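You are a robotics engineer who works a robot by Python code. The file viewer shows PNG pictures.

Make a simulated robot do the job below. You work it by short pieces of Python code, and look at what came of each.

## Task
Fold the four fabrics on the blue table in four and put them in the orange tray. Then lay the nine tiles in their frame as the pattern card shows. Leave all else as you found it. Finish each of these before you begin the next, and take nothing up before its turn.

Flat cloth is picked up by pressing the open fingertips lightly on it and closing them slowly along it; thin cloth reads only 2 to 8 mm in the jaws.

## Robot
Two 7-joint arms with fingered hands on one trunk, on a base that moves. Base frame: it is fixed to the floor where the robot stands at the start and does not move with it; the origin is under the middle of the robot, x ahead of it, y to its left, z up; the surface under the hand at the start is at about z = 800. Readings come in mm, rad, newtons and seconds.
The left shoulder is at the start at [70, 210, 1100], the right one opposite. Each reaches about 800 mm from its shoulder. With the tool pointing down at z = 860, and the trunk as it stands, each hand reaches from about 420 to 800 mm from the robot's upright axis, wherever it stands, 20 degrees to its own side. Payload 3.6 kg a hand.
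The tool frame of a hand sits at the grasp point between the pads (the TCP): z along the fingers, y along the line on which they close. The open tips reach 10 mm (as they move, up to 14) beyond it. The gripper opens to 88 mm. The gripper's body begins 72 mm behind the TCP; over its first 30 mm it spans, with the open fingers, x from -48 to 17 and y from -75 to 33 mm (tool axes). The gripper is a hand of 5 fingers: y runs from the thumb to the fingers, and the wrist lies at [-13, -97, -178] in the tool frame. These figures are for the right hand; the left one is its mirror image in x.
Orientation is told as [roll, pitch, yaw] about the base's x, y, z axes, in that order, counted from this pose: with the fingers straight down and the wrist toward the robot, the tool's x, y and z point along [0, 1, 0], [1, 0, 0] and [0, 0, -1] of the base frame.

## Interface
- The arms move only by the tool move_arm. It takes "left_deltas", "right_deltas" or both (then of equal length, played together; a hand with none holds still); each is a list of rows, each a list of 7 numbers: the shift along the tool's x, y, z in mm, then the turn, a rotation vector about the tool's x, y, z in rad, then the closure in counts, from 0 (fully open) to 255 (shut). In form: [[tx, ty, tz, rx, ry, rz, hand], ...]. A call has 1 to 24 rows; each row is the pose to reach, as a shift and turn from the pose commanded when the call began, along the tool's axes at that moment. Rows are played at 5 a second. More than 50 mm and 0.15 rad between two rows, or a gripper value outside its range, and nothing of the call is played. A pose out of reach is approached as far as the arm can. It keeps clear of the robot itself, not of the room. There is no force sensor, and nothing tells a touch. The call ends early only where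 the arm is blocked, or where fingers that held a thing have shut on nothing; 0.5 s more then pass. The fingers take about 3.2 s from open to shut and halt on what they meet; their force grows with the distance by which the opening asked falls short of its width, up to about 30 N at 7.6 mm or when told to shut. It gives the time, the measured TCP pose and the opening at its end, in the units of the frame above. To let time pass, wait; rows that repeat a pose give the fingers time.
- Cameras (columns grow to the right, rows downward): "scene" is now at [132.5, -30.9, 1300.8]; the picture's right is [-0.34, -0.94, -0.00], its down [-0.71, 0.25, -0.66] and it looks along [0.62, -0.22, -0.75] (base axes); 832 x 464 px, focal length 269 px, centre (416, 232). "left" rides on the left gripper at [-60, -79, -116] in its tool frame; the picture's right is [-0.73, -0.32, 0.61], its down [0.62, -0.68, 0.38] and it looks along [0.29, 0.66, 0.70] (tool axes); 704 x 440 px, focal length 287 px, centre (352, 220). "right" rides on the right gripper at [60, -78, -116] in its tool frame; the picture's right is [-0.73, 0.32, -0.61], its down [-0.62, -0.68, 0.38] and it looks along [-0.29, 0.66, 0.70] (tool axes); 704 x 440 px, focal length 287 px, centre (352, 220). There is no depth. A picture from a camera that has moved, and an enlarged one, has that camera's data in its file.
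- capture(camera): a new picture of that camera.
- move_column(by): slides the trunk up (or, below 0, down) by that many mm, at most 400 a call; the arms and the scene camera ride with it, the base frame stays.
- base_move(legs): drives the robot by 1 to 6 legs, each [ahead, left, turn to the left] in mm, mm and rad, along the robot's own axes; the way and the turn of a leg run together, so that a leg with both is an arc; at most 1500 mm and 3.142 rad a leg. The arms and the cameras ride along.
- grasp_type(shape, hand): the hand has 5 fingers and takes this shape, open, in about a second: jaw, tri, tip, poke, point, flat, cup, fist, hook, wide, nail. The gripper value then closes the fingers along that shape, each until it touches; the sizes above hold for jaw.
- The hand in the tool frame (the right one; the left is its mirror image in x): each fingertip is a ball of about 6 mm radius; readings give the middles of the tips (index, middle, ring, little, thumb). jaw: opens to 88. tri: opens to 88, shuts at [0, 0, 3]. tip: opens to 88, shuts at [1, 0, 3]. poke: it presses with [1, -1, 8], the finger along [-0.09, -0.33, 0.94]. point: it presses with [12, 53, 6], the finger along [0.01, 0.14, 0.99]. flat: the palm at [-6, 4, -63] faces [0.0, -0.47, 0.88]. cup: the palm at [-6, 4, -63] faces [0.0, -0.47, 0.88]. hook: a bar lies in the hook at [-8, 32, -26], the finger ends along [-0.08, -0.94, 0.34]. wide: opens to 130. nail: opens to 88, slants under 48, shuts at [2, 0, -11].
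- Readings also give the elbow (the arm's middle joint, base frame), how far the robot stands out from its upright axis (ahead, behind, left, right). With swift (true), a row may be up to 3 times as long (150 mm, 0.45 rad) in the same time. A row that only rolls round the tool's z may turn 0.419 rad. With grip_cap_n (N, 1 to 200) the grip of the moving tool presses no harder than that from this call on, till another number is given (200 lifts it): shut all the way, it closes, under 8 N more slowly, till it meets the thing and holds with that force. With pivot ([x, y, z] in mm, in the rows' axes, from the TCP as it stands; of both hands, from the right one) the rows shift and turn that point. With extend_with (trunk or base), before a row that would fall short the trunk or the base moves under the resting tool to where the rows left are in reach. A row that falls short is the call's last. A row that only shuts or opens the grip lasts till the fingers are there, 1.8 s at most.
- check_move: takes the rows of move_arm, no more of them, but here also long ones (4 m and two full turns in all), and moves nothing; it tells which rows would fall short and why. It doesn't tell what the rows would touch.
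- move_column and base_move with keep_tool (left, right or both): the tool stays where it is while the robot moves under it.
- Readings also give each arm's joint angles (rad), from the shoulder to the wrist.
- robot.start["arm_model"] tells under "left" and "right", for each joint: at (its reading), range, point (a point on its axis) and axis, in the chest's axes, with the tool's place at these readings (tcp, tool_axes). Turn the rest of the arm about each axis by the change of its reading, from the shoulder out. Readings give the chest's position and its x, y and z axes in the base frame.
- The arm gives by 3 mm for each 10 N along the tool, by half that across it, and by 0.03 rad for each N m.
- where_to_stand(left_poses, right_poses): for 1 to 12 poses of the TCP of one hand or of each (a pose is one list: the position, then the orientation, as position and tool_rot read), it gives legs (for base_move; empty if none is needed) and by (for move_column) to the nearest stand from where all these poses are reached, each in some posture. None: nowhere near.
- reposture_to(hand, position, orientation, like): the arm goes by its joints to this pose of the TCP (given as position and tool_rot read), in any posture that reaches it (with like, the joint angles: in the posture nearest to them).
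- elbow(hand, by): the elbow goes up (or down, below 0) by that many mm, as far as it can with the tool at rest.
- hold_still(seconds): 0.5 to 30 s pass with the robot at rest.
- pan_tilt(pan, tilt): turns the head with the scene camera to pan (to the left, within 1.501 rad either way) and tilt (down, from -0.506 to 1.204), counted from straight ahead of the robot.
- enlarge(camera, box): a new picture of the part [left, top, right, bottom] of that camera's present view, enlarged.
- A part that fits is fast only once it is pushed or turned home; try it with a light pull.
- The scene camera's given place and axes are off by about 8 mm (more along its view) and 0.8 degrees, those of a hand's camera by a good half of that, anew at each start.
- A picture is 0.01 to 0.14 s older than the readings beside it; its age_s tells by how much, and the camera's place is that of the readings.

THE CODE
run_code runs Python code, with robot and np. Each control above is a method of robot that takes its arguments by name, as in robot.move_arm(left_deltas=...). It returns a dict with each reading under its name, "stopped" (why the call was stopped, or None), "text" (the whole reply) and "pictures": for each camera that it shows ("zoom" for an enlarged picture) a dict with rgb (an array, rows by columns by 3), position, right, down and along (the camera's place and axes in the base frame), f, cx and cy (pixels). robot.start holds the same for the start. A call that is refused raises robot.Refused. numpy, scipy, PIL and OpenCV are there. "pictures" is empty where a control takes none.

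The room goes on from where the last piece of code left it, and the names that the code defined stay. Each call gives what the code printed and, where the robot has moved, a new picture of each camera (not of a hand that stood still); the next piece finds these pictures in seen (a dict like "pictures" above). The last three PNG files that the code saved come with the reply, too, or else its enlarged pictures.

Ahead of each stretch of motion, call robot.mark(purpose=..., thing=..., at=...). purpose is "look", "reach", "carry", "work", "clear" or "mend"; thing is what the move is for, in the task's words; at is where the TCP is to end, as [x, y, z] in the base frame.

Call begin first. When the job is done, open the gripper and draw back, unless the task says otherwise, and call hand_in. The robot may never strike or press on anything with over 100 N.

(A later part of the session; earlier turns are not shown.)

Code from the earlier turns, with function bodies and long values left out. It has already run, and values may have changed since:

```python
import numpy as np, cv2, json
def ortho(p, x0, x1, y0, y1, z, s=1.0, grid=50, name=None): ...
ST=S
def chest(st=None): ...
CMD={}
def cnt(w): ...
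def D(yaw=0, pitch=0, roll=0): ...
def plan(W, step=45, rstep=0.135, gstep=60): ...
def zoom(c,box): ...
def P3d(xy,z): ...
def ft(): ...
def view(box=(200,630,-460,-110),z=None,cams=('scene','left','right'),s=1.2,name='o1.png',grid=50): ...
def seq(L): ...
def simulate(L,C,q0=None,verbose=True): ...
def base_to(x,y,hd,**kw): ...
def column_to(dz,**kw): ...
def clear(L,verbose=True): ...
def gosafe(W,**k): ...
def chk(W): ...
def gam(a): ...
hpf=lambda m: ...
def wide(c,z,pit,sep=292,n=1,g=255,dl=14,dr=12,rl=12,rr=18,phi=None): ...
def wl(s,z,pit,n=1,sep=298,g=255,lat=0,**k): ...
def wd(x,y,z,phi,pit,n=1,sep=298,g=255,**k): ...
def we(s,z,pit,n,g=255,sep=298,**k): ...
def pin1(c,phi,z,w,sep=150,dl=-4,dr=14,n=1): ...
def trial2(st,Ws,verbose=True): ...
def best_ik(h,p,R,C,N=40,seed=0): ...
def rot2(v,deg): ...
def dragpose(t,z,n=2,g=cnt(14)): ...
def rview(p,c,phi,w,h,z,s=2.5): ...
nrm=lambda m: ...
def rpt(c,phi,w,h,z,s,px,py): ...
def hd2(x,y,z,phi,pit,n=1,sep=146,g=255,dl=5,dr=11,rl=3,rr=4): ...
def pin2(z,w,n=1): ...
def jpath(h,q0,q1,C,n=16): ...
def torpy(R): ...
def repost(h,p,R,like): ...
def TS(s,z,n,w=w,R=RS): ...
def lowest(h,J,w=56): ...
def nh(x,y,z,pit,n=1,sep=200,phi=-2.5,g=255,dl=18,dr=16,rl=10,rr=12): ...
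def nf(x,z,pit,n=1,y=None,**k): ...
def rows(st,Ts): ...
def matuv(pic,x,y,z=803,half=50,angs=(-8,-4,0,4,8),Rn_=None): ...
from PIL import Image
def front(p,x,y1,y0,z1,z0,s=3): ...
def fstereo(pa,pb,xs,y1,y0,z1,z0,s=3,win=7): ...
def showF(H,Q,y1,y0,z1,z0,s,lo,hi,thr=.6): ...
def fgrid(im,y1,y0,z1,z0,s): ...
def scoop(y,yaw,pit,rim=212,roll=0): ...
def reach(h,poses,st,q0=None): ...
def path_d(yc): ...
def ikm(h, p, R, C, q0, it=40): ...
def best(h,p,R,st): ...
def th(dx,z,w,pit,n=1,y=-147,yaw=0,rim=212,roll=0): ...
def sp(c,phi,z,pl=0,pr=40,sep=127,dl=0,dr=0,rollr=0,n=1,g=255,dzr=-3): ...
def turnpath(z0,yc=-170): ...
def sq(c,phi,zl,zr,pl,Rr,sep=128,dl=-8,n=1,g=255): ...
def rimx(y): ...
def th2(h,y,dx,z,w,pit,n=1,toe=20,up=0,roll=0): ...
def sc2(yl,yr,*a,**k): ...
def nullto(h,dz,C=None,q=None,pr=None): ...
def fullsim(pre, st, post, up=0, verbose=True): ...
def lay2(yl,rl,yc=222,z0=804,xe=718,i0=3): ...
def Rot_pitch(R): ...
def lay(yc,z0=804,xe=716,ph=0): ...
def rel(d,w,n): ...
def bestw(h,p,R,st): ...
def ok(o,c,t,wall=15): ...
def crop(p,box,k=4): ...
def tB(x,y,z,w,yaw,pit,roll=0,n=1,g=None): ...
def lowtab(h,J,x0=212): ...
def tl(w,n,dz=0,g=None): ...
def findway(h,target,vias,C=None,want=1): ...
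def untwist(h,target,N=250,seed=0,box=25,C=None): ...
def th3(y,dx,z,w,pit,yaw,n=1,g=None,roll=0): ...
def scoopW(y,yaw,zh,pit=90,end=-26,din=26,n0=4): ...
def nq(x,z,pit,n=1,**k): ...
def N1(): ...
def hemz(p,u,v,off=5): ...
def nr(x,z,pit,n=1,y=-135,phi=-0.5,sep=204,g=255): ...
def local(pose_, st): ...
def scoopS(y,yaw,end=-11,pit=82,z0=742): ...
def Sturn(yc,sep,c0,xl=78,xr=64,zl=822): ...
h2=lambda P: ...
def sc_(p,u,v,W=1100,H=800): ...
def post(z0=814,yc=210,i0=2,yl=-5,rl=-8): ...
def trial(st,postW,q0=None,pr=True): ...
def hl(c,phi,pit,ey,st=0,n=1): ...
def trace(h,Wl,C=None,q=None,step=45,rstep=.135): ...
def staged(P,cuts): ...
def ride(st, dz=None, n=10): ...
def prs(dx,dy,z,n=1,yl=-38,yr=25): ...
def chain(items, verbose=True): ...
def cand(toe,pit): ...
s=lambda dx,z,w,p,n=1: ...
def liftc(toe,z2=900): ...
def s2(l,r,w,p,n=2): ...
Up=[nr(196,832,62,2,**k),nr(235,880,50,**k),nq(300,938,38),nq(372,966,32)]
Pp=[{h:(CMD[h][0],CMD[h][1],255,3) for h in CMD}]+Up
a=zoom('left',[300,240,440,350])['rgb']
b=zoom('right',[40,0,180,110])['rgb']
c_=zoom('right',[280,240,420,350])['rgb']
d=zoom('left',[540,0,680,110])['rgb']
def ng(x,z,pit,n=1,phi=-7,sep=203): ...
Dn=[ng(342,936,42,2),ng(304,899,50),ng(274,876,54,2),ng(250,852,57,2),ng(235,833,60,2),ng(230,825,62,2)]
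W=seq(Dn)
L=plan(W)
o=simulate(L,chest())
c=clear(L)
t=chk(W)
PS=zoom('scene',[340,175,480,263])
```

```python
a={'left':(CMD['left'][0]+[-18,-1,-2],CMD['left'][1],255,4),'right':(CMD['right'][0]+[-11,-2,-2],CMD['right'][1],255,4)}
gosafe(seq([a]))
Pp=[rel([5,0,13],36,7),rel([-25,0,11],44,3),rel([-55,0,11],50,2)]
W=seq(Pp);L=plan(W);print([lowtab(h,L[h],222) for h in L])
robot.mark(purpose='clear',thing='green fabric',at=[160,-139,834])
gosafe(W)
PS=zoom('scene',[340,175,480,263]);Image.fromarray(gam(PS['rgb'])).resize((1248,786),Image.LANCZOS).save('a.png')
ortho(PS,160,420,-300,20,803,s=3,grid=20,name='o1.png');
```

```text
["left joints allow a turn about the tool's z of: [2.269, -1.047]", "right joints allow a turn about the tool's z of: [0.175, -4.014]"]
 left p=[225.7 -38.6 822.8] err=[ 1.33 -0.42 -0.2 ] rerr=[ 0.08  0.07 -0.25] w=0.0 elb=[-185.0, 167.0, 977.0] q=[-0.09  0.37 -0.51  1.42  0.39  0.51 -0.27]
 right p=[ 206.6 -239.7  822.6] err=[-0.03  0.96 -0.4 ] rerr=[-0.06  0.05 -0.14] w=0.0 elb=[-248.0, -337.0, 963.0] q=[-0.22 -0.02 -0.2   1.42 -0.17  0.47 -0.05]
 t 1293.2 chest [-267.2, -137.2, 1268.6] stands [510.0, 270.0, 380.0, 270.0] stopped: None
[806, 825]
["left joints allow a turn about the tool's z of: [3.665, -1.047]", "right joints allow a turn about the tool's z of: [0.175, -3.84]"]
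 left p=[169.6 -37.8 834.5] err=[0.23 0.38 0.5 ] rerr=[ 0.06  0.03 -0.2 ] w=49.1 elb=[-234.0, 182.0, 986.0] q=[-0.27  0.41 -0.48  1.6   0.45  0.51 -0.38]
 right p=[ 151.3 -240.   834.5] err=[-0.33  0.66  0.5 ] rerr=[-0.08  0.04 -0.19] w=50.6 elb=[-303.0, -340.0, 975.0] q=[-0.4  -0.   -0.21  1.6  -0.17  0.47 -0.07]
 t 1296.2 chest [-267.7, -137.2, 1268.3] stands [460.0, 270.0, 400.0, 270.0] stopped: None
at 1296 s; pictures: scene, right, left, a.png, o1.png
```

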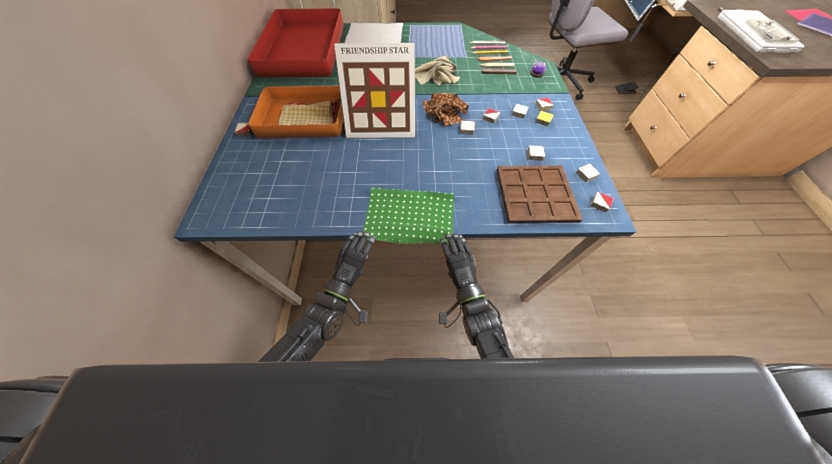

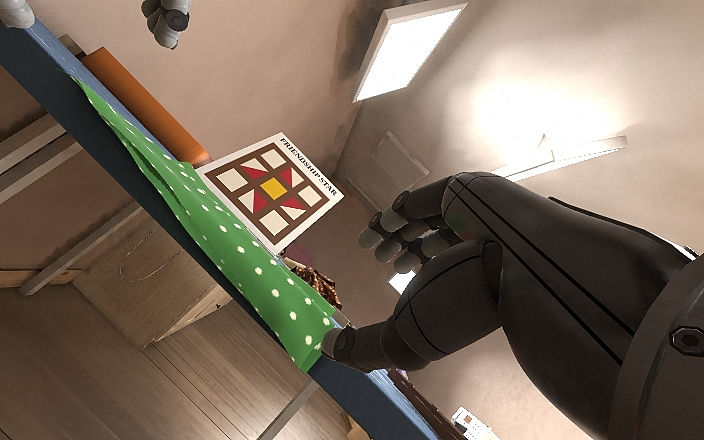

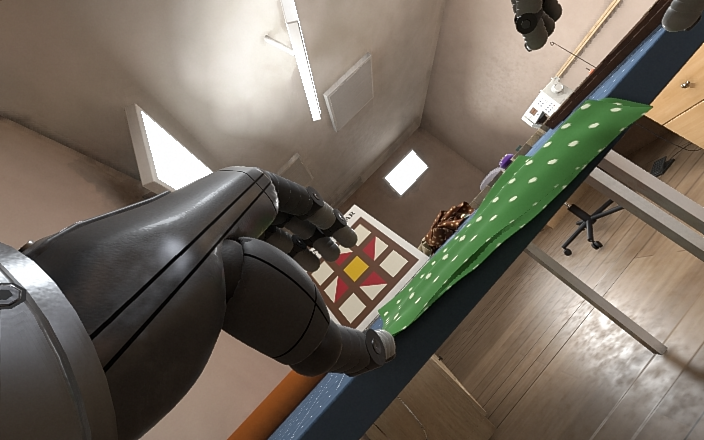

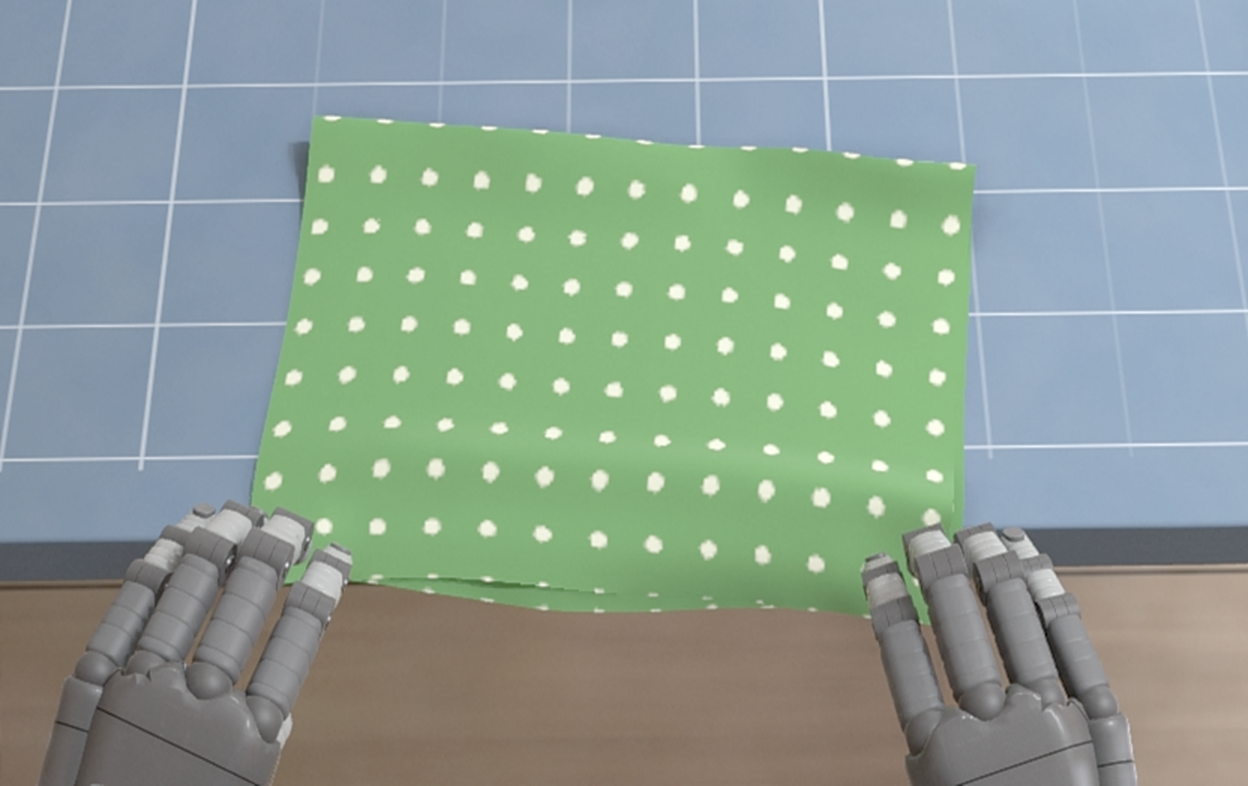

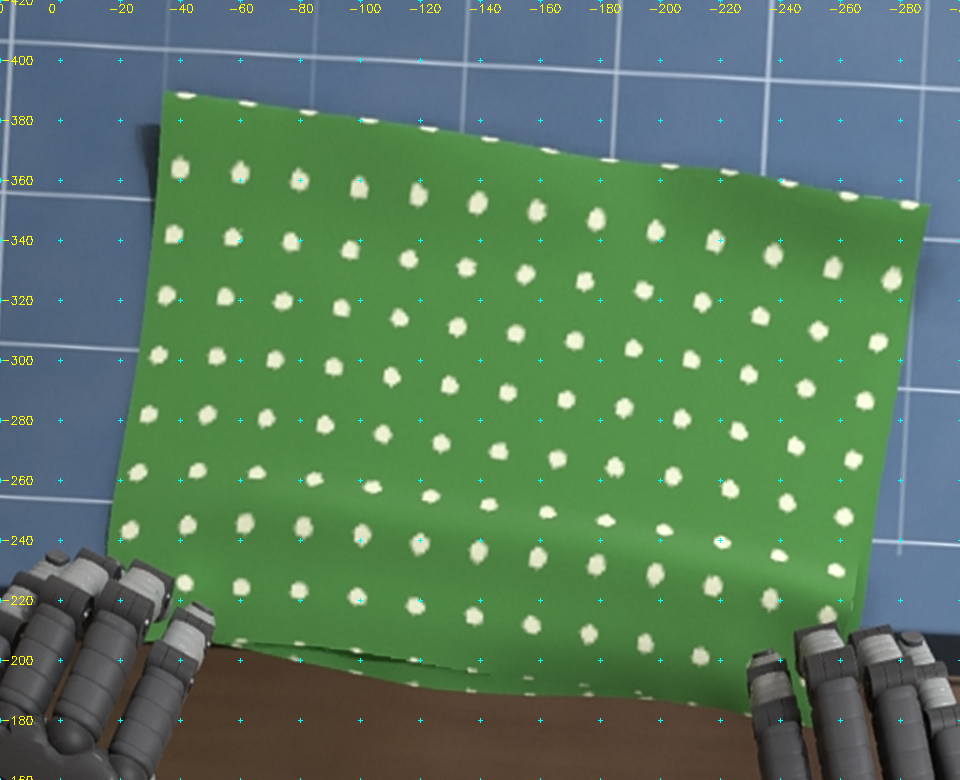

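```python
yc=-138;stS=(-235,yc+58,-3,60);g=cnt(50)
ys=yc+5;PIN=np.array([346,-160+10,808.])
Rpre=th3(ys,-50,745,74,82,-4)
Lpre=([300,-110,885],D(-75,5,-4),g)
pre=[{'left':([175,-30,900],D(-25,50,-6),g),'right':([145,-225,850],CMD['right'][1],g)},
     {'left':([205,-80,965],D(-45,28,-6),g),'right':local(Rpre,stS)},
     {'left':local(Lpre,stS),'right':local(Rpre,stS)}]
print(pre[2]['left'][0],pre[2]['right'][0])
Lhov=(PIN+[0,0,35],D(-95,0.3,-4),g);Lp=(PIN,D(-95,0.3,-4),g)
sc=scoopS(ys,-4)
grip=[{'left':Lhov,'right':s_} for s_ in sc]+[{'left':Lp,'right':th3(ys,-13,804,0,74,-4,4,255)}]
c0=(PIN+[rimx(ys)-13,ys,808])/2;sep=np.linalg.norm((PIN-[rimx(ys)-13,ys,808])[:2]);print(c0,sep)
lift=[{'left':(PIN+[0,0,58],D(-95,0.3,-4),255),'right':th3(ys,-13,862,0,64,-4,1,255)}]
T=chain(pre+[('stand',stS)]+grip+lift+[('stand',(*stS[:3],150))]+Sturn(yc,142,c0),2)
```

```text
[ 260.74 -165.63  992.98] [ 128.55 -189.21  896.08]
[ 273.9 -141.5  808. ] 145.18877344018262
{'left': ([0.65, 0.08], [-239.0, 221.0, 1003.0]), 'right': ([-0.18, 0.42], [-313.0, -329.0, 979.0])}
{'left': ([0.86, -0.72], [-118.0, 238.0, 1019.0]), 'right': ([-0.14, 1.05], [-295.0, -247.0, 991.0])}
{'left': ([1.21, -1.26], [49.0, 143.0, 1086.0]), 'right': ([-0.14, 1.05], [-295.0, -247.0, 991.0])}
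{'left': ([1.37, -1.34], [128.0, 95.0, 1030.0]), 'right': ([-0.13, 1.09], [-226.0, -191.0, 874.0])}
{'left': ([1.37, -1.34], [128.0, 95.0, 1030.0]), 'right': ([-0.12, 1.07], [-197.0, -191.0, 870.0])}
{'left': ([1.37, -1.34], [128.0, 95.0, 1030.0]), 'right': ([-0.13, 0.98], [-210.0, -188.0, 873.0])}
{'left': ([1.37, -1.34], [128.0, 95.0, 1030.0]), 'right': ([-0.13, 0.97], [-218.0, -187.0, 875.0])}
{'left': ([1.37, -1.34], [128.0, 95.0, 1030.0]), 'right': ([-0.13, 0.97], [-228.0, -187.0, 876.0])}
{'left': ([1.37, -1.34], [128.0, 95.0, 1030.0]), 'right': ([-0.14, 0.95], [-234.0, -186.0, 878.0])}
{'left': ([1.37, -1.34], [128.0, 95.0, 1030.0]), 'right': ([-0.15, 0.87], [-245.0, -182.0, 882.0])}
{'left': ([1.37, -1.29], [124.0, 82.0, 1025.0]), 'right': ([-0.15, 0.73], [-259.0, -176.0, 889.0])}
{'left': ([1.37, -1.38], [132.0, 101.0, 1036.0]), 'right': ([0.04, 0.3], [-288.0, -166.0, 904.0])}
{'left': ([1.15, -1.25], [102.0, 178.0, 1078.0]), 'right': ([0.23, -0.24], [-296.0, -298.0, 969.0])}
{'left': ([0.75, -1.28], [49.0, 238.0, 1041.0]), 'right': ([0.69, -0.22], [-227.0, -496.0, 1027.0])}
{'left': ([0.4, -1.38], [80.0, 278.0, 1109.0]), 'right': ([2.02, -0.41], [-105.0, -561.0, 1116.0])}
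{'left': ([0.28, -1.38], [99.0, 260.0, 1123.0]), 'right': ([2.08, -0.19], [-110.0, -558.0, 1108.0])}
{'left': ([0.24, -1.31], [95.0, 255.0, 1112.0]), 'right': ([2.11, -0.04], [-98.0, -551.0, 1100.0])}
{'left': ([0.62, -1.06], [114.0, 238.0, 1134.0]), 'right': ([2.46, -0.01], [26.0, -516.0, 1176.0])}
{'left': ([1.15, -0.95], [134.0, 185.0, 1144.0]), 'right': ([2.48, -0.2], [42.0, -490.0, 1151.0])}
left err 0 mg 0.03 min|q6| 0.08 q5 range 0.2 1.4 crossings 1 end [ 1.2  0.3 -1.8  1.3  1.2 -0.9  0.9] wall 155 hands 95
right err 0 mg 0.03 min|q6| 0.00 q5 range -0.2 2.5 crossings 3 end [ 1.2  0.7 -2.   1.4  2.5 -0.2  0. ] wall 610 hands 95
at 1296 s; pictures: none, as the robot has not moved
```

```python
W=seq(pre[:2]);L=plan(W);o=simulate(L,chest());c=clear(L);t=chk(W);print(t,trace('left',W['left'])[:,4:6].round(2).T)
robot.mark(purpose='reach',thing='green fabric: middles of hem and fold',at=[float(x) for x in PIN])
if ok(o,c,t) and gosafe(W) and ST['left_joint angles'][5]<0:
    W=seq(pre[2:]);L=plan(W);o=simulate(L,chest());c=clear(L);t=chk(W);print(t)
    if ok(o,c,t) and gosafe(W):
        column_to(60);ride(stS);base_to(*stS[:3])
V=view((160,420,-300,20),z=804,s=1.7,name='o1.png')
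```

```text
left err 0.0 margin 0.43 wall 200 q [ 0.15  0.63 -0.47  2.07  0.86 -0.72 -0.12] elbow end [-118.  238. 1019.]
right err 0.0 margin 0.09 wall 626 q [-0.41 -0.31 -0.17  1.4  -0.14  1.05 -0.26] elbow end [-295. -247.  991.]
{'left': {'card': 406, 'tray': 423, 'wall': 363}, 'right': {'card': 443, 'tray': 546, 'wall': 601}, 'hands': 109}
every row is in reach [[ 0.51  0.58  0.65  0.68  0.71  0.77  0.86]
 [ 0.36  0.22  0.08 -0.14 -0.35 -0.54 -0.72]]
["left joints allow a turn about the tool's z of: [4.712, -1.222]", "right joints allow a turn about the tool's z of: [0.873, -4.014]"]
 left p=[205.4 -78.9 965. ] err=[0.4 1.1 0. ] rerr=[-0.04 -0.21 -0.17] w=49.3 elb=[-116.0, 243.0, 1025.0] q=[ 0.15  0.66 -0.49  2.08  0.87 -0.69 -0.1 ]
 right p=[ 128.5 -188.3  895.7] err=[-0.05  0.91 -0.38] rerr=[ 0.14 -0.28 -0.22] w=76.0 elb=[-245.0, -371.0, 963.0] q=[-0.18  0.14 -0.81  1.4   0.74  1.21 -0.84]
 t 1299.0 chest [-267.3, -137.0, 1268.5] stands [520.0, 270.0, 460.0, 300.0] stopped: None
left err 0.0 margin 0.16 wall 203 q [ 0.85  0.35 -0.83  1.52  1.22 -1.25 -0.45] elbow end [  51.  145. 1089.]
right err 0.0 margin 0.20 wall 626 q [-0.18  0.14 -0.81  1.4   0.74  1.21 -0.83] elbow end [-244. -371.  964.]
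{'left': {'card': 361, 'tray': 423, 'wall': 397}, 'right': {'card': 481, 'tray': 558, 'wall': 601}, 'hands': 105}
every row is in reach
["left joints allow a turn about the tool's z of: [1.047, -2.793]", "right joints allow a turn about the tool's z of: [0.873, -4.014]"]
 left p=[ 261.7 -166.   993.3] err=[ 0.96 -0.37  0.32] rerr=[-0.07 -0.17  0.27] w=49.3 elb=[52.0, 148.0, 1092.0] q=[ 0.86  0.37 -0.85  1.53  1.24 -1.24 -0.44]
 right p=[ 128.7 -189.   895.9] err=[ 0.15  0.21 -0.18] rerr=[ 0.14 -0.23 -0.21] w=76.0 elb=[-246.0, -371.0, 963.0] q=[-0.18  0.14 -0.81  1.41  0.74  1.21 -0.84]
 t 1300.5 chest [-265.9, -137.7, 1268.6] stands [590.0, 270.0, 380.0, 310.0] stopped: None
chest [-266.3, -137.6, 1160.0] None
ride {'left': {'card': 280, 'tray': 336, 'wall': 431}, 'right': {'card': 432, 'tray': 492, 'wall': 542}, 'hands': 120} elbow-wall 228 [[300.0, -110.0, 886.0], [167.0, -133.0, 788.0]]
base [-237.0, -79.0, -0.053] stands [590.0, 270.0, 380.0, 310.0] None
at 1304 s; pictures: scene, right, left, o1.png
```

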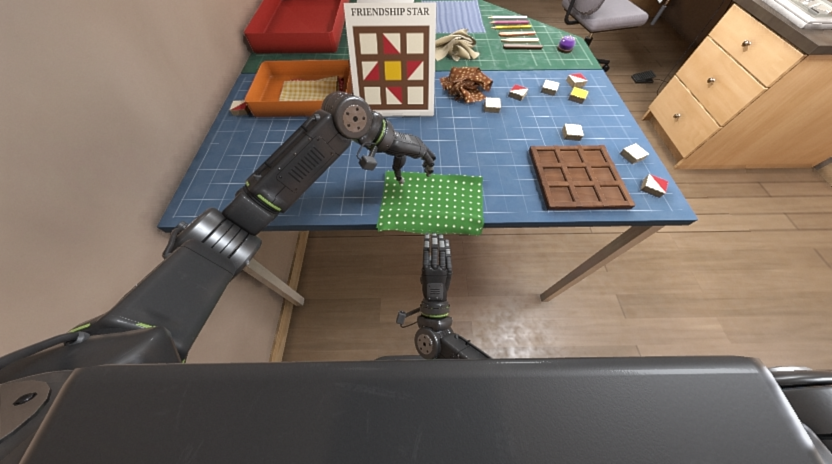

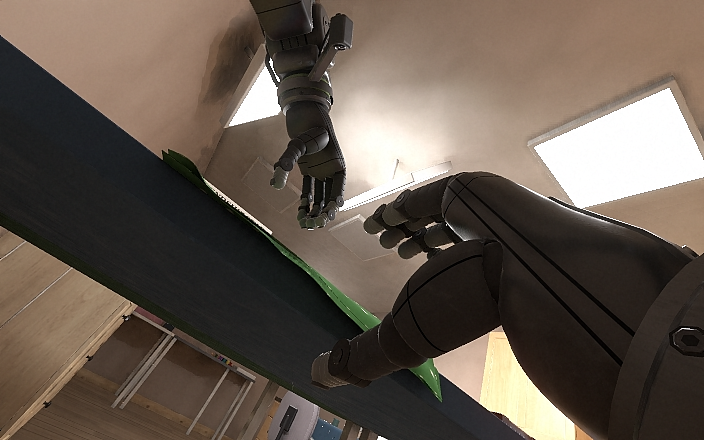

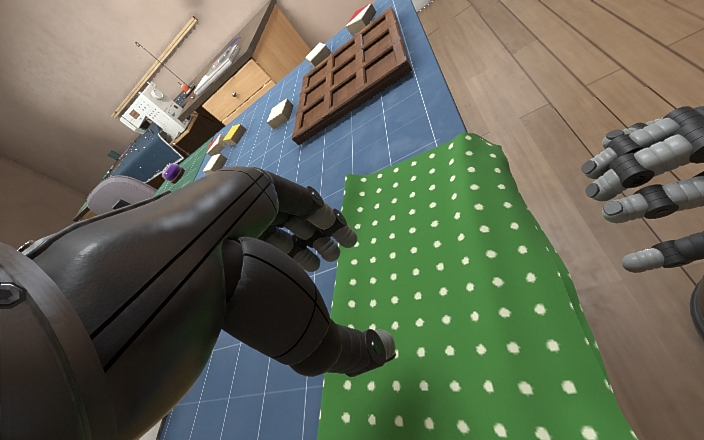

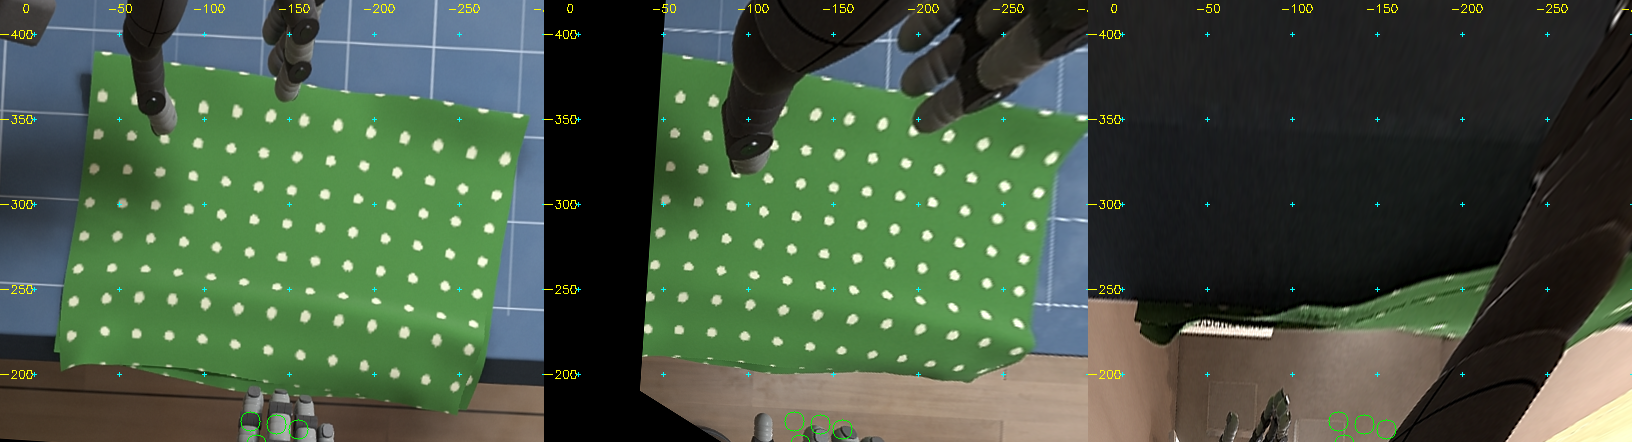

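```python
PIN=np.array([346,-149,808.]);ys=-133
Lhov=(PIN+[0,0,26],D(-96,0.3,-4),g)
sc=scoopS(ys,-4)
Ls=[([325,-132,862],D(-88,2,-4),g),Lhov]+[Lhov]*10
grip=[{'left':Ls[i],'right':s_} for i,s_ in enumerate(sc+[th3(ys,-12,800,18,76,-4,3),th3(ys,-13,804,0,74,-4,5,255)])]
W=seq(grip);L=plan(W);o=simulate(L,chest());c=clear(L);t=chk(W);print(t)
if ok(o,c,t): gosafe(W)
V=view((160,420,-300,20),z=806,s=1.9,cams=('scene','left'),name='o1.png');ft()
a=zoom('right',[280,220,440,340])['rgb'];Image.fromarray(gam(a)).save('a.png')
```

```text
left err 0.0 margin 0.09 wall 252 q [ 1.1  -0.01 -0.93  0.66  1.41 -1.32 -1.16] elbow end [ 126.   87. 1037.]
right err 0.0 margin 0.17 wall 566 q [-0.19  0.13 -0.73  1.59  0.89  0.94 -0.98] elbow end [-212. -310.  855.]
{'left': {'card': 229, 'tray': 267, 'wall': 445}, 'right': {'card': 374, 'tray': 440, 'wall': 541}, 'hands': 94}
every row is in reach
["left joints allow a turn about the tool's z of: [0.175, -2.618]", "right joints allow a turn about the tool's z of: [0.873, -2.967]"]
 left p=[ 345.7 -148.7  834. ] err=[-0.3  0.3  0. ] rerr=[ 0.13 -0.01  0.02] w=49.3 elb=[132.0, 99.0, 1048.0] q=[ 1.16  0.04 -1.15  0.7   1.62 -1.25 -1.14]
 right p=[ 200.4 -132.5  810.4] err=[-0.18  0.41 -0.19] rerr=[-0.03 -0.1   0.14] w=0.0 elb=[-215.0, -306.9, 855.0] q=[-0.2   0.12 -0.72  1.59  0.87  0.94 -0.98]
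 t 1310.3 chest [-231.9, -79.8, 1160.1] stands [660.0, 270.0, 280.0, 300.0] stopped: None
left [[-5.8, 31.1, 3.2], [9.4, 31.1, 2.9], [23.4, 32.6, -0.6], [35.9, 32.1, -10.3], [0.1, -32.2, 2.7]] z [831.3 830.5 833.1 841.9 831.2]
right [[7.4, 5.5, 4.5], [-8.6, -3.9, 1.7], [-23.0, -1.3, -0.2], [-35.2, 0.4, -10.4], [1.8, 0.9, 1.8]] z [814.5 806.2 809.2 813.6 810.8]
at 1310 s; pictures: scene, right, left, o1.png, a.png
```

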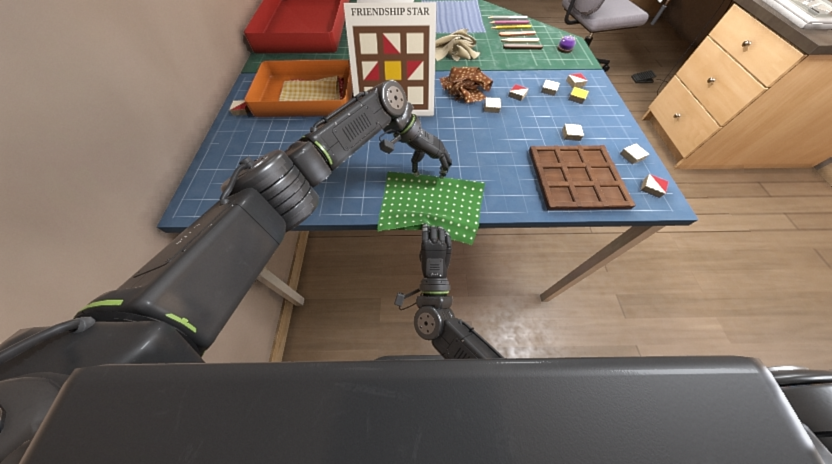

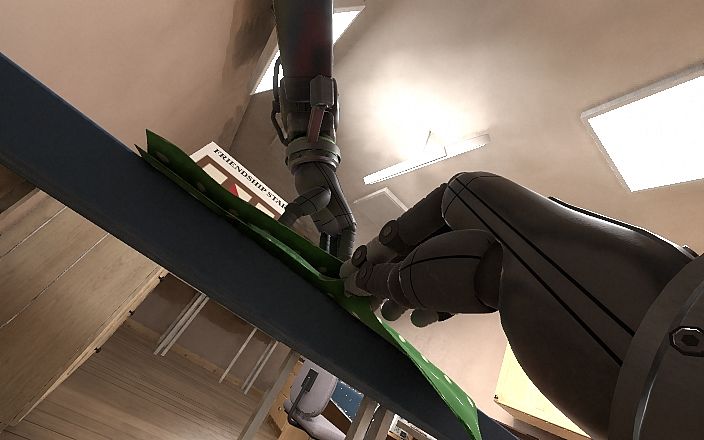

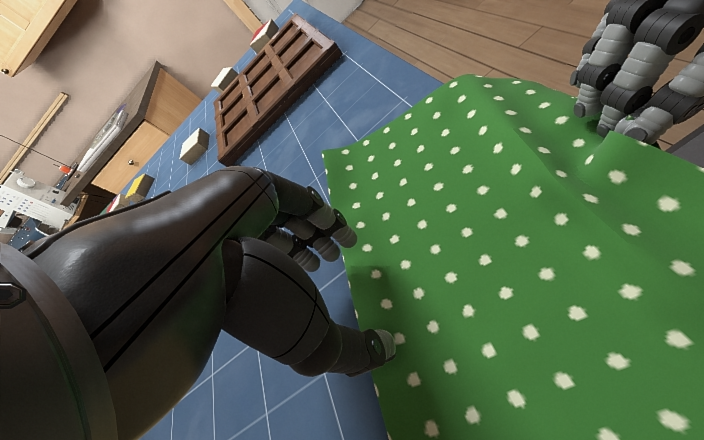

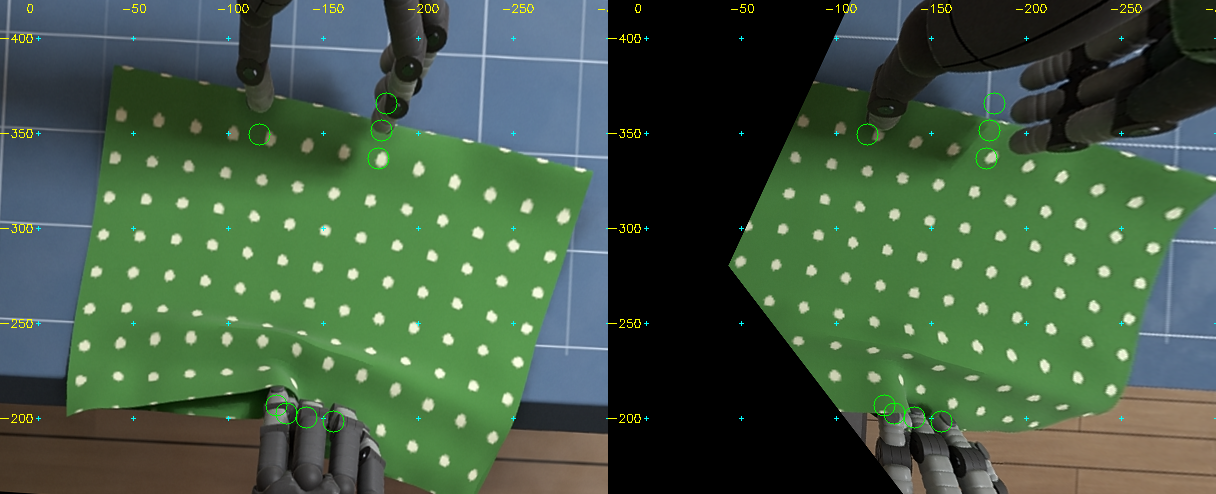

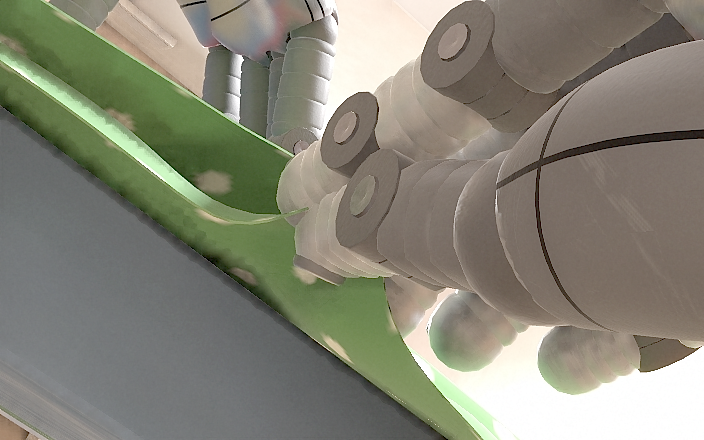

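```python
a=zoom('left',[545,70,704,190])['rgb'];b=zoom('scene',[410,205,470,245])['rgb'];c_=zoom('right',[320,245,400,305])['rgb']
Image.fromarray(gam(a)).resize((1100,800),Image.LANCZOS).save('a.png');Image.fromarray(gam(b)).resize((1100,730),Image.LANCZOS).save('b.png');Image.fromarray(gam(c_)).resize((1100,800),Image.LANCZOS).save('c.png')
```

```text
at 1310 s; pictures: a.png, b.png, c.png
```

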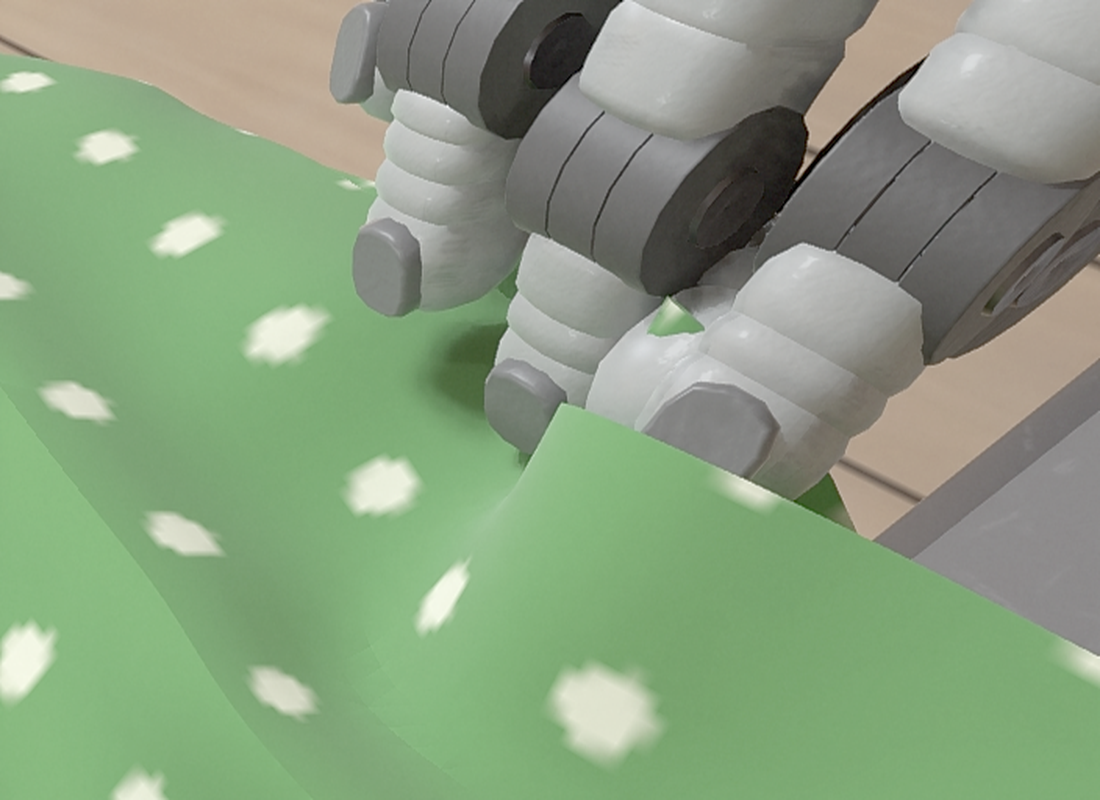

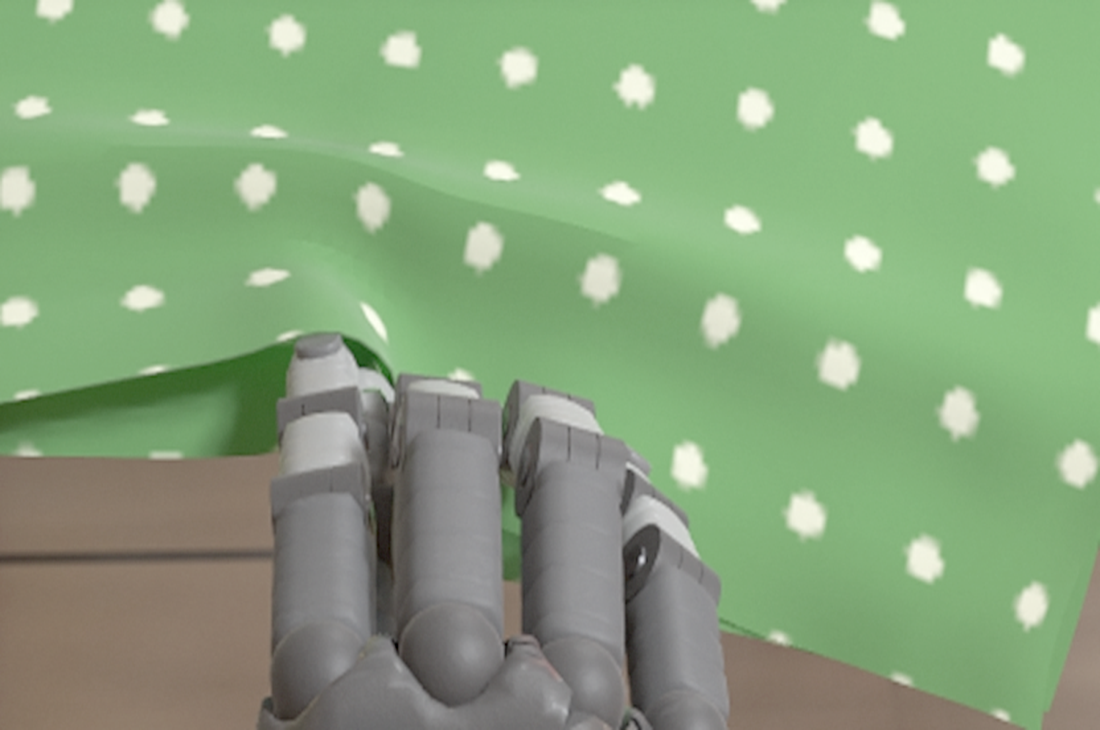

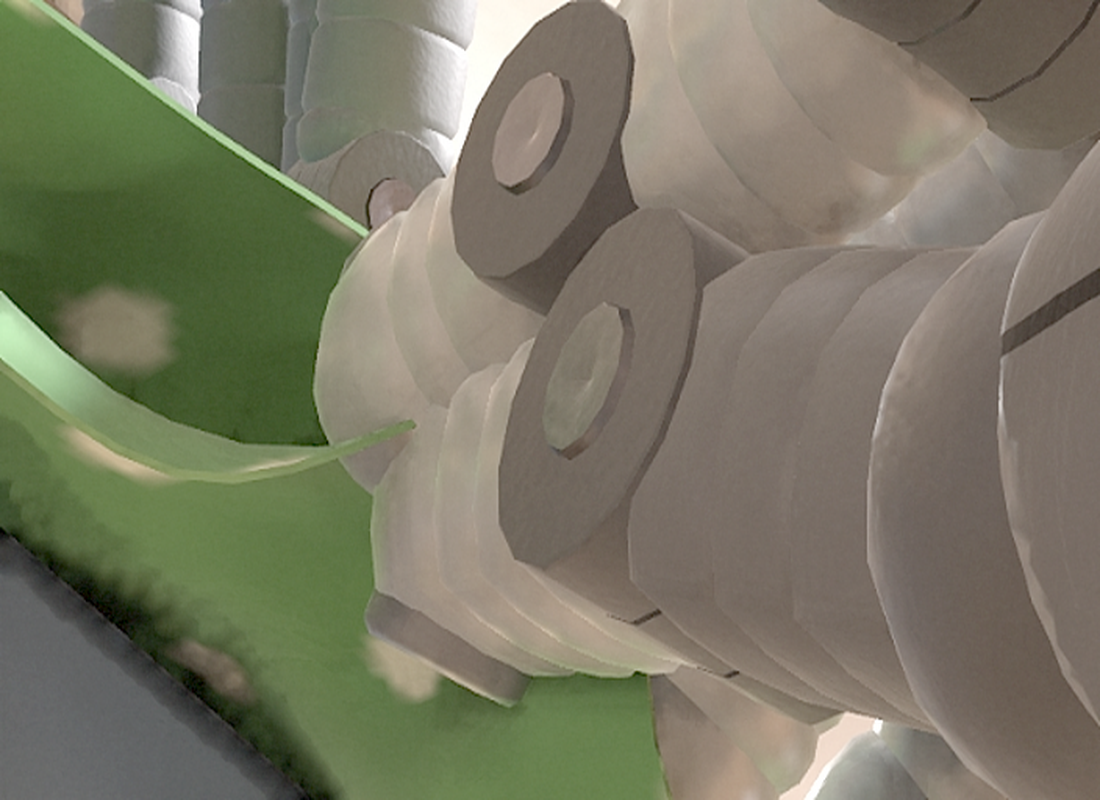

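```python
p,R=CMD['right'];hold=(p,R,255)
Pp=[{'left':([337,-152,820],D(-101,0.3,-4),g,2),'right':hold},{'left':([337,-152,809.5],D(-101,0.3,-4),g,3),'right':hold},
    {'left':([321,-136,809.5],D(-93,0.3,-4),g,6),'right':(p+[-17,0,-3],R,255,6)}]
W=seq(Pp);L=plan(W);o=simulate(L,chest());c=clear(L);t=chk(W);print(t)
robot.mark(purpose='mend',thing='green fabric: take both layers at the hem',at=[195,-133,810])
if ok(o,c,t) and gosafe(W):
    Wr=[th3(ys,-30,792,30,76,-4,4),th3(ys,-52,775,56,79,-4,3),th3(ys,-50,742,78,84,-4,2)]
    gosafe({'right':Wr})
V=view((140,400,-300,20),z=804,s=2.2,cams=('scene','left'),name='o1.png');ft()
a=zoom('right',[120,130,480,420])['rgb'];Image.fromarray(gam(a)).save('a.png')
```

```text
left err 0.0 margin 0.13 wall 292 q [ 1.06  0.17 -1.17  0.94  1.57 -1.16 -1.  ] elbow end [ 122.  139. 1021.]
right err 0.0 margin 0.45 wall 567 q [-0.23  0.13 -0.73  1.61  0.86  0.96 -0.97] elbow end [-226. -311.  857.]
{'left': {'card': 234, 'tray': 260, 'wall': 474}, 'right': {'card': 402, 'tray': 466, 'wall': 542}, 'hands': 111}
every row is in reach
["left joints allow a turn about the tool's z of: [0.349, -2.793]", "right joints allow a turn about the tool's z of: [0.873, -2.967]"]
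 left p=[ 320.5 -136.2  811.2] err=[-0.5 -0.2  1.7] rerr=[-0.37  0.1   0.3 ] w=50.1 elb=[120.0, 141.0, 1019.0] q=[ 1.05  0.18 -1.15  0.97  1.56 -1.17 -0.99]
 right p=[ 183.9 -132.4  807.8] err=[0.32 0.51 0.21] rerr=[-0.03 -0.22  0.14] w=0.0 elb=[-227.0, -310.0, 857.0] q=[-0.24  0.13 -0.73  1.61  0.85  0.96 -0.98]
 t 1313.0 chest [-232.3, -79.5, 1160.1] stands [630.0, 270.0, 320.0, 300.0] stopped: None
["right joints allow a turn about the tool's z of: [0.698, -4.014]"]
 right p=[ 166.5 -133.   787.3] err=[-0.03  0.12  0.23] rerr=[ 0.12 -0.23  0.13] w=73.3 elb=[-204.0, -311.0, 854.0] q=[-0.15  0.13 -0.81  1.36  0.72  1.25 -0.81]
 t 1315.4 chest [-232.6, -79.7, 1159.8] stands [630.0, 270.0, 320.0, 300.0] stopped: None
left [[-5.8, 31.1, 3.2], [9.4, 31.1, 2.9], [23.4, 32.6, -0.6], [35.9, 32.1, -10.3], [0.1, -32.2, 2.7]] z [808.9 808.1 810.7 819.5 808.4]
right [[5.1, 41.6, 2.6], [-9.1, 42.4, 2.8], [-23.9, 43.0, 1.2], [-36.4, 43.0, -13.4], [-0.6, -44.6, 2.1]] z [828.4 829.1 829.9 831.4 742.7]
at 1315 s; pictures: scene, right, left, o1.png, a.png
```

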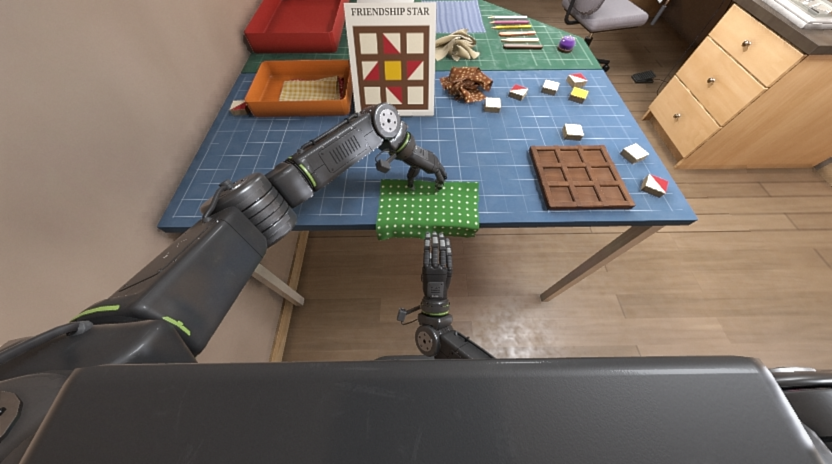

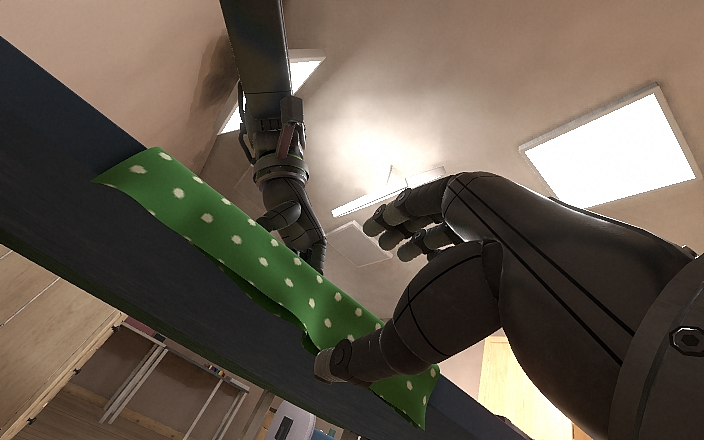

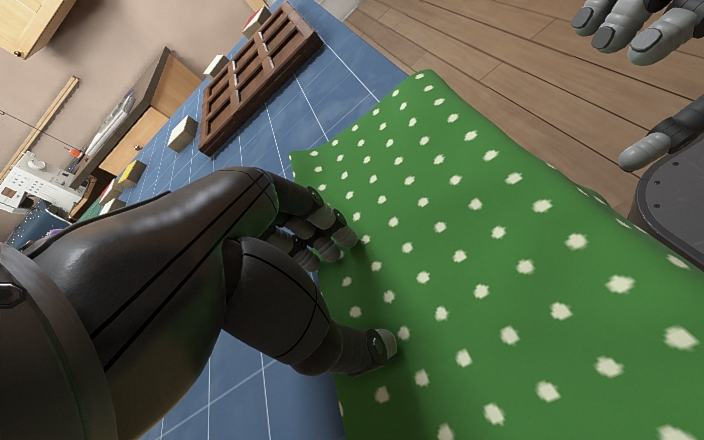

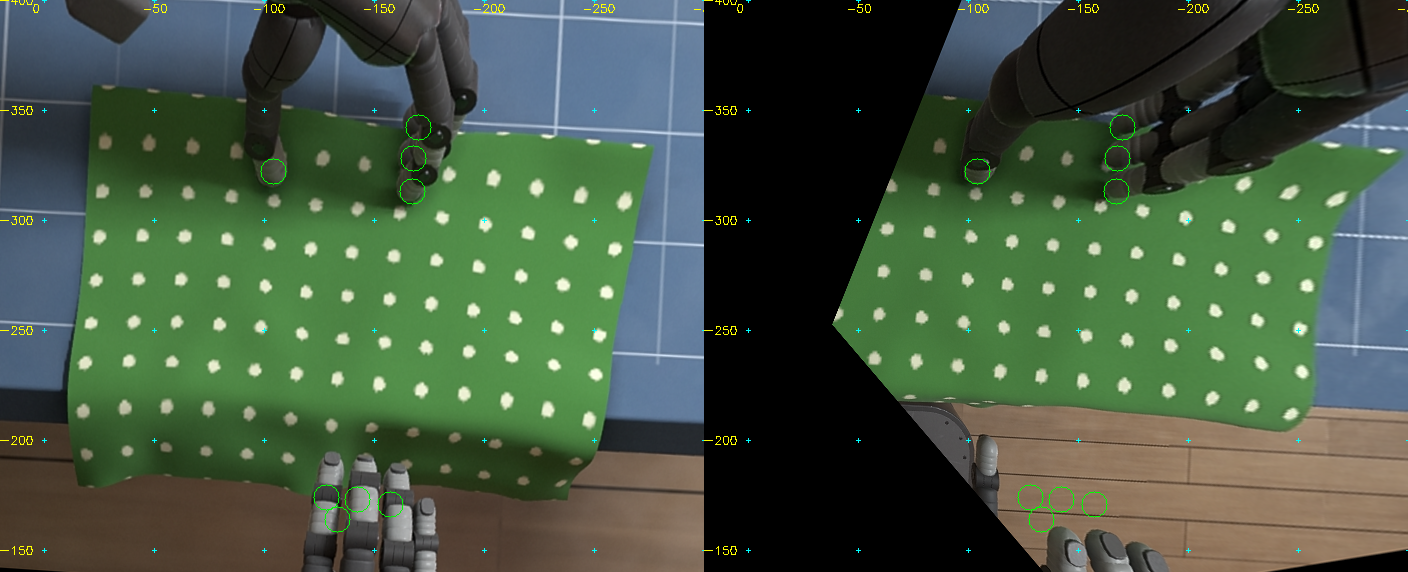

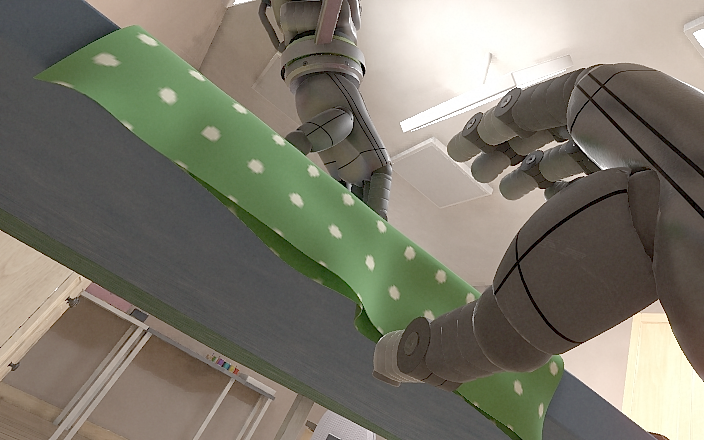

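```python
ys=-127
Wr=scoopW(ys,-4,757,pit=88,end=-27,din=14,n0=2)+[th3(ys,-27,801,16,77,-4,3),th3(ys,-27,804,0,75,-4,5,255)]
pl_,Rl=CMD['left'];n=len(Wr)
Wl=[(pl_,Rl,g)]*(n-2)+[(P3d(pl_,808),Rl,g,1),(P3d(pl_,808),Rl,g,1)]
Wr+=[Wr[-1][:3]+(1,),Wr[-1][:3]+(1,)];Wl+=[(P3d(pl_,808),Rl,cnt(22),7),(P3d(pl_,809),Rl,255,8)]
W={'left':Wl,'right':Wr};L=plan(W);o=simulate(L,chest());c=clear(L);t=chk(W);print(t)
robot.mark(purpose='reach',thing='green fabric: middles of hem and fold',at=[188,-127,810])
if ok(o,c,t): gosafe(W)
V=view((140,400,-300,20),z=804,s=2.2,cams=('scene','left'),name='o1.png');ft()
a=zoom('right',[240,190,440,340])['rgb'];Image.fromarray(gam(a)).save('a.png')
```

```text
left err 0.0 margin 0.24 wall 294 q [ 1.06  0.16 -1.16  0.94  1.56 -1.17 -1.  ] elbow end [ 121.  138. 1019.]
right err 0.0 margin 0.06 wall 560 q [-0.21  0.12 -0.74  1.59  0.85  0.98 -0.98] elbow end [-220. -308.  856.]
{'left': {'card': 248, 'tray': 275, 'wall': 474}, 'right': {'card': 376, 'tray': 439, 'wall': 535}, 'hands': 72}
every row is in reach
["left joints allow a turn about the tool's z of: [0.349, -2.793]", "right joints allow a turn about the tool's z of: [0.873, -3.142]"]
["left joints allow a turn about the tool's z of: [0.349, -2.793]", "right joints allow a turn about the tool's z of: [0.873, -2.967]"]
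 left p=[ 320.7 -135.7  810.6] err=[-0.3  0.3  1.6] rerr=[ 0.    0.1  -0.18] w=4.2 elb=[120.0, 141.0, 1019.0] q=[ 1.06  0.18 -1.16  0.97  1.55 -1.17 -0.98]
 right p=[ 186.7 -126.6  810.8] err=[-0.07  0.31  0.23] rerr=[-0.   -0.09 -0.16] w=0.0 elb=[-221.0, -308.0, 856.0] q=[-0.22  0.12 -0.74  1.59  0.85  0.98 -0.98]
 t 1327.2 chest [-232.4, -79.5, 1159.9] stands [630.0, 270.0, 320.0, 300.0] stopped: None
left [[-6.5, 12.1, 2.5], [10.1, 5.6, 1.8], [22.3, 5.0, 0.9], [35.7, 6.1, -9.7], [-3.4, 1.6, -1.4]] z [808.6 808.1 808.2 817.9 812.2]
right [[6.6, 5.0, 3.5], [-9.1, 2.0, 2.9], [-22.9, -2.1, -0.3], [-36.1, -0.3, -9.3], [0.1, -2.9, 3.0]] z [814.7 812.  808.9 813.  807.2]
at 1327 s; pictures: scene, right, left, o1.png, a.png
```

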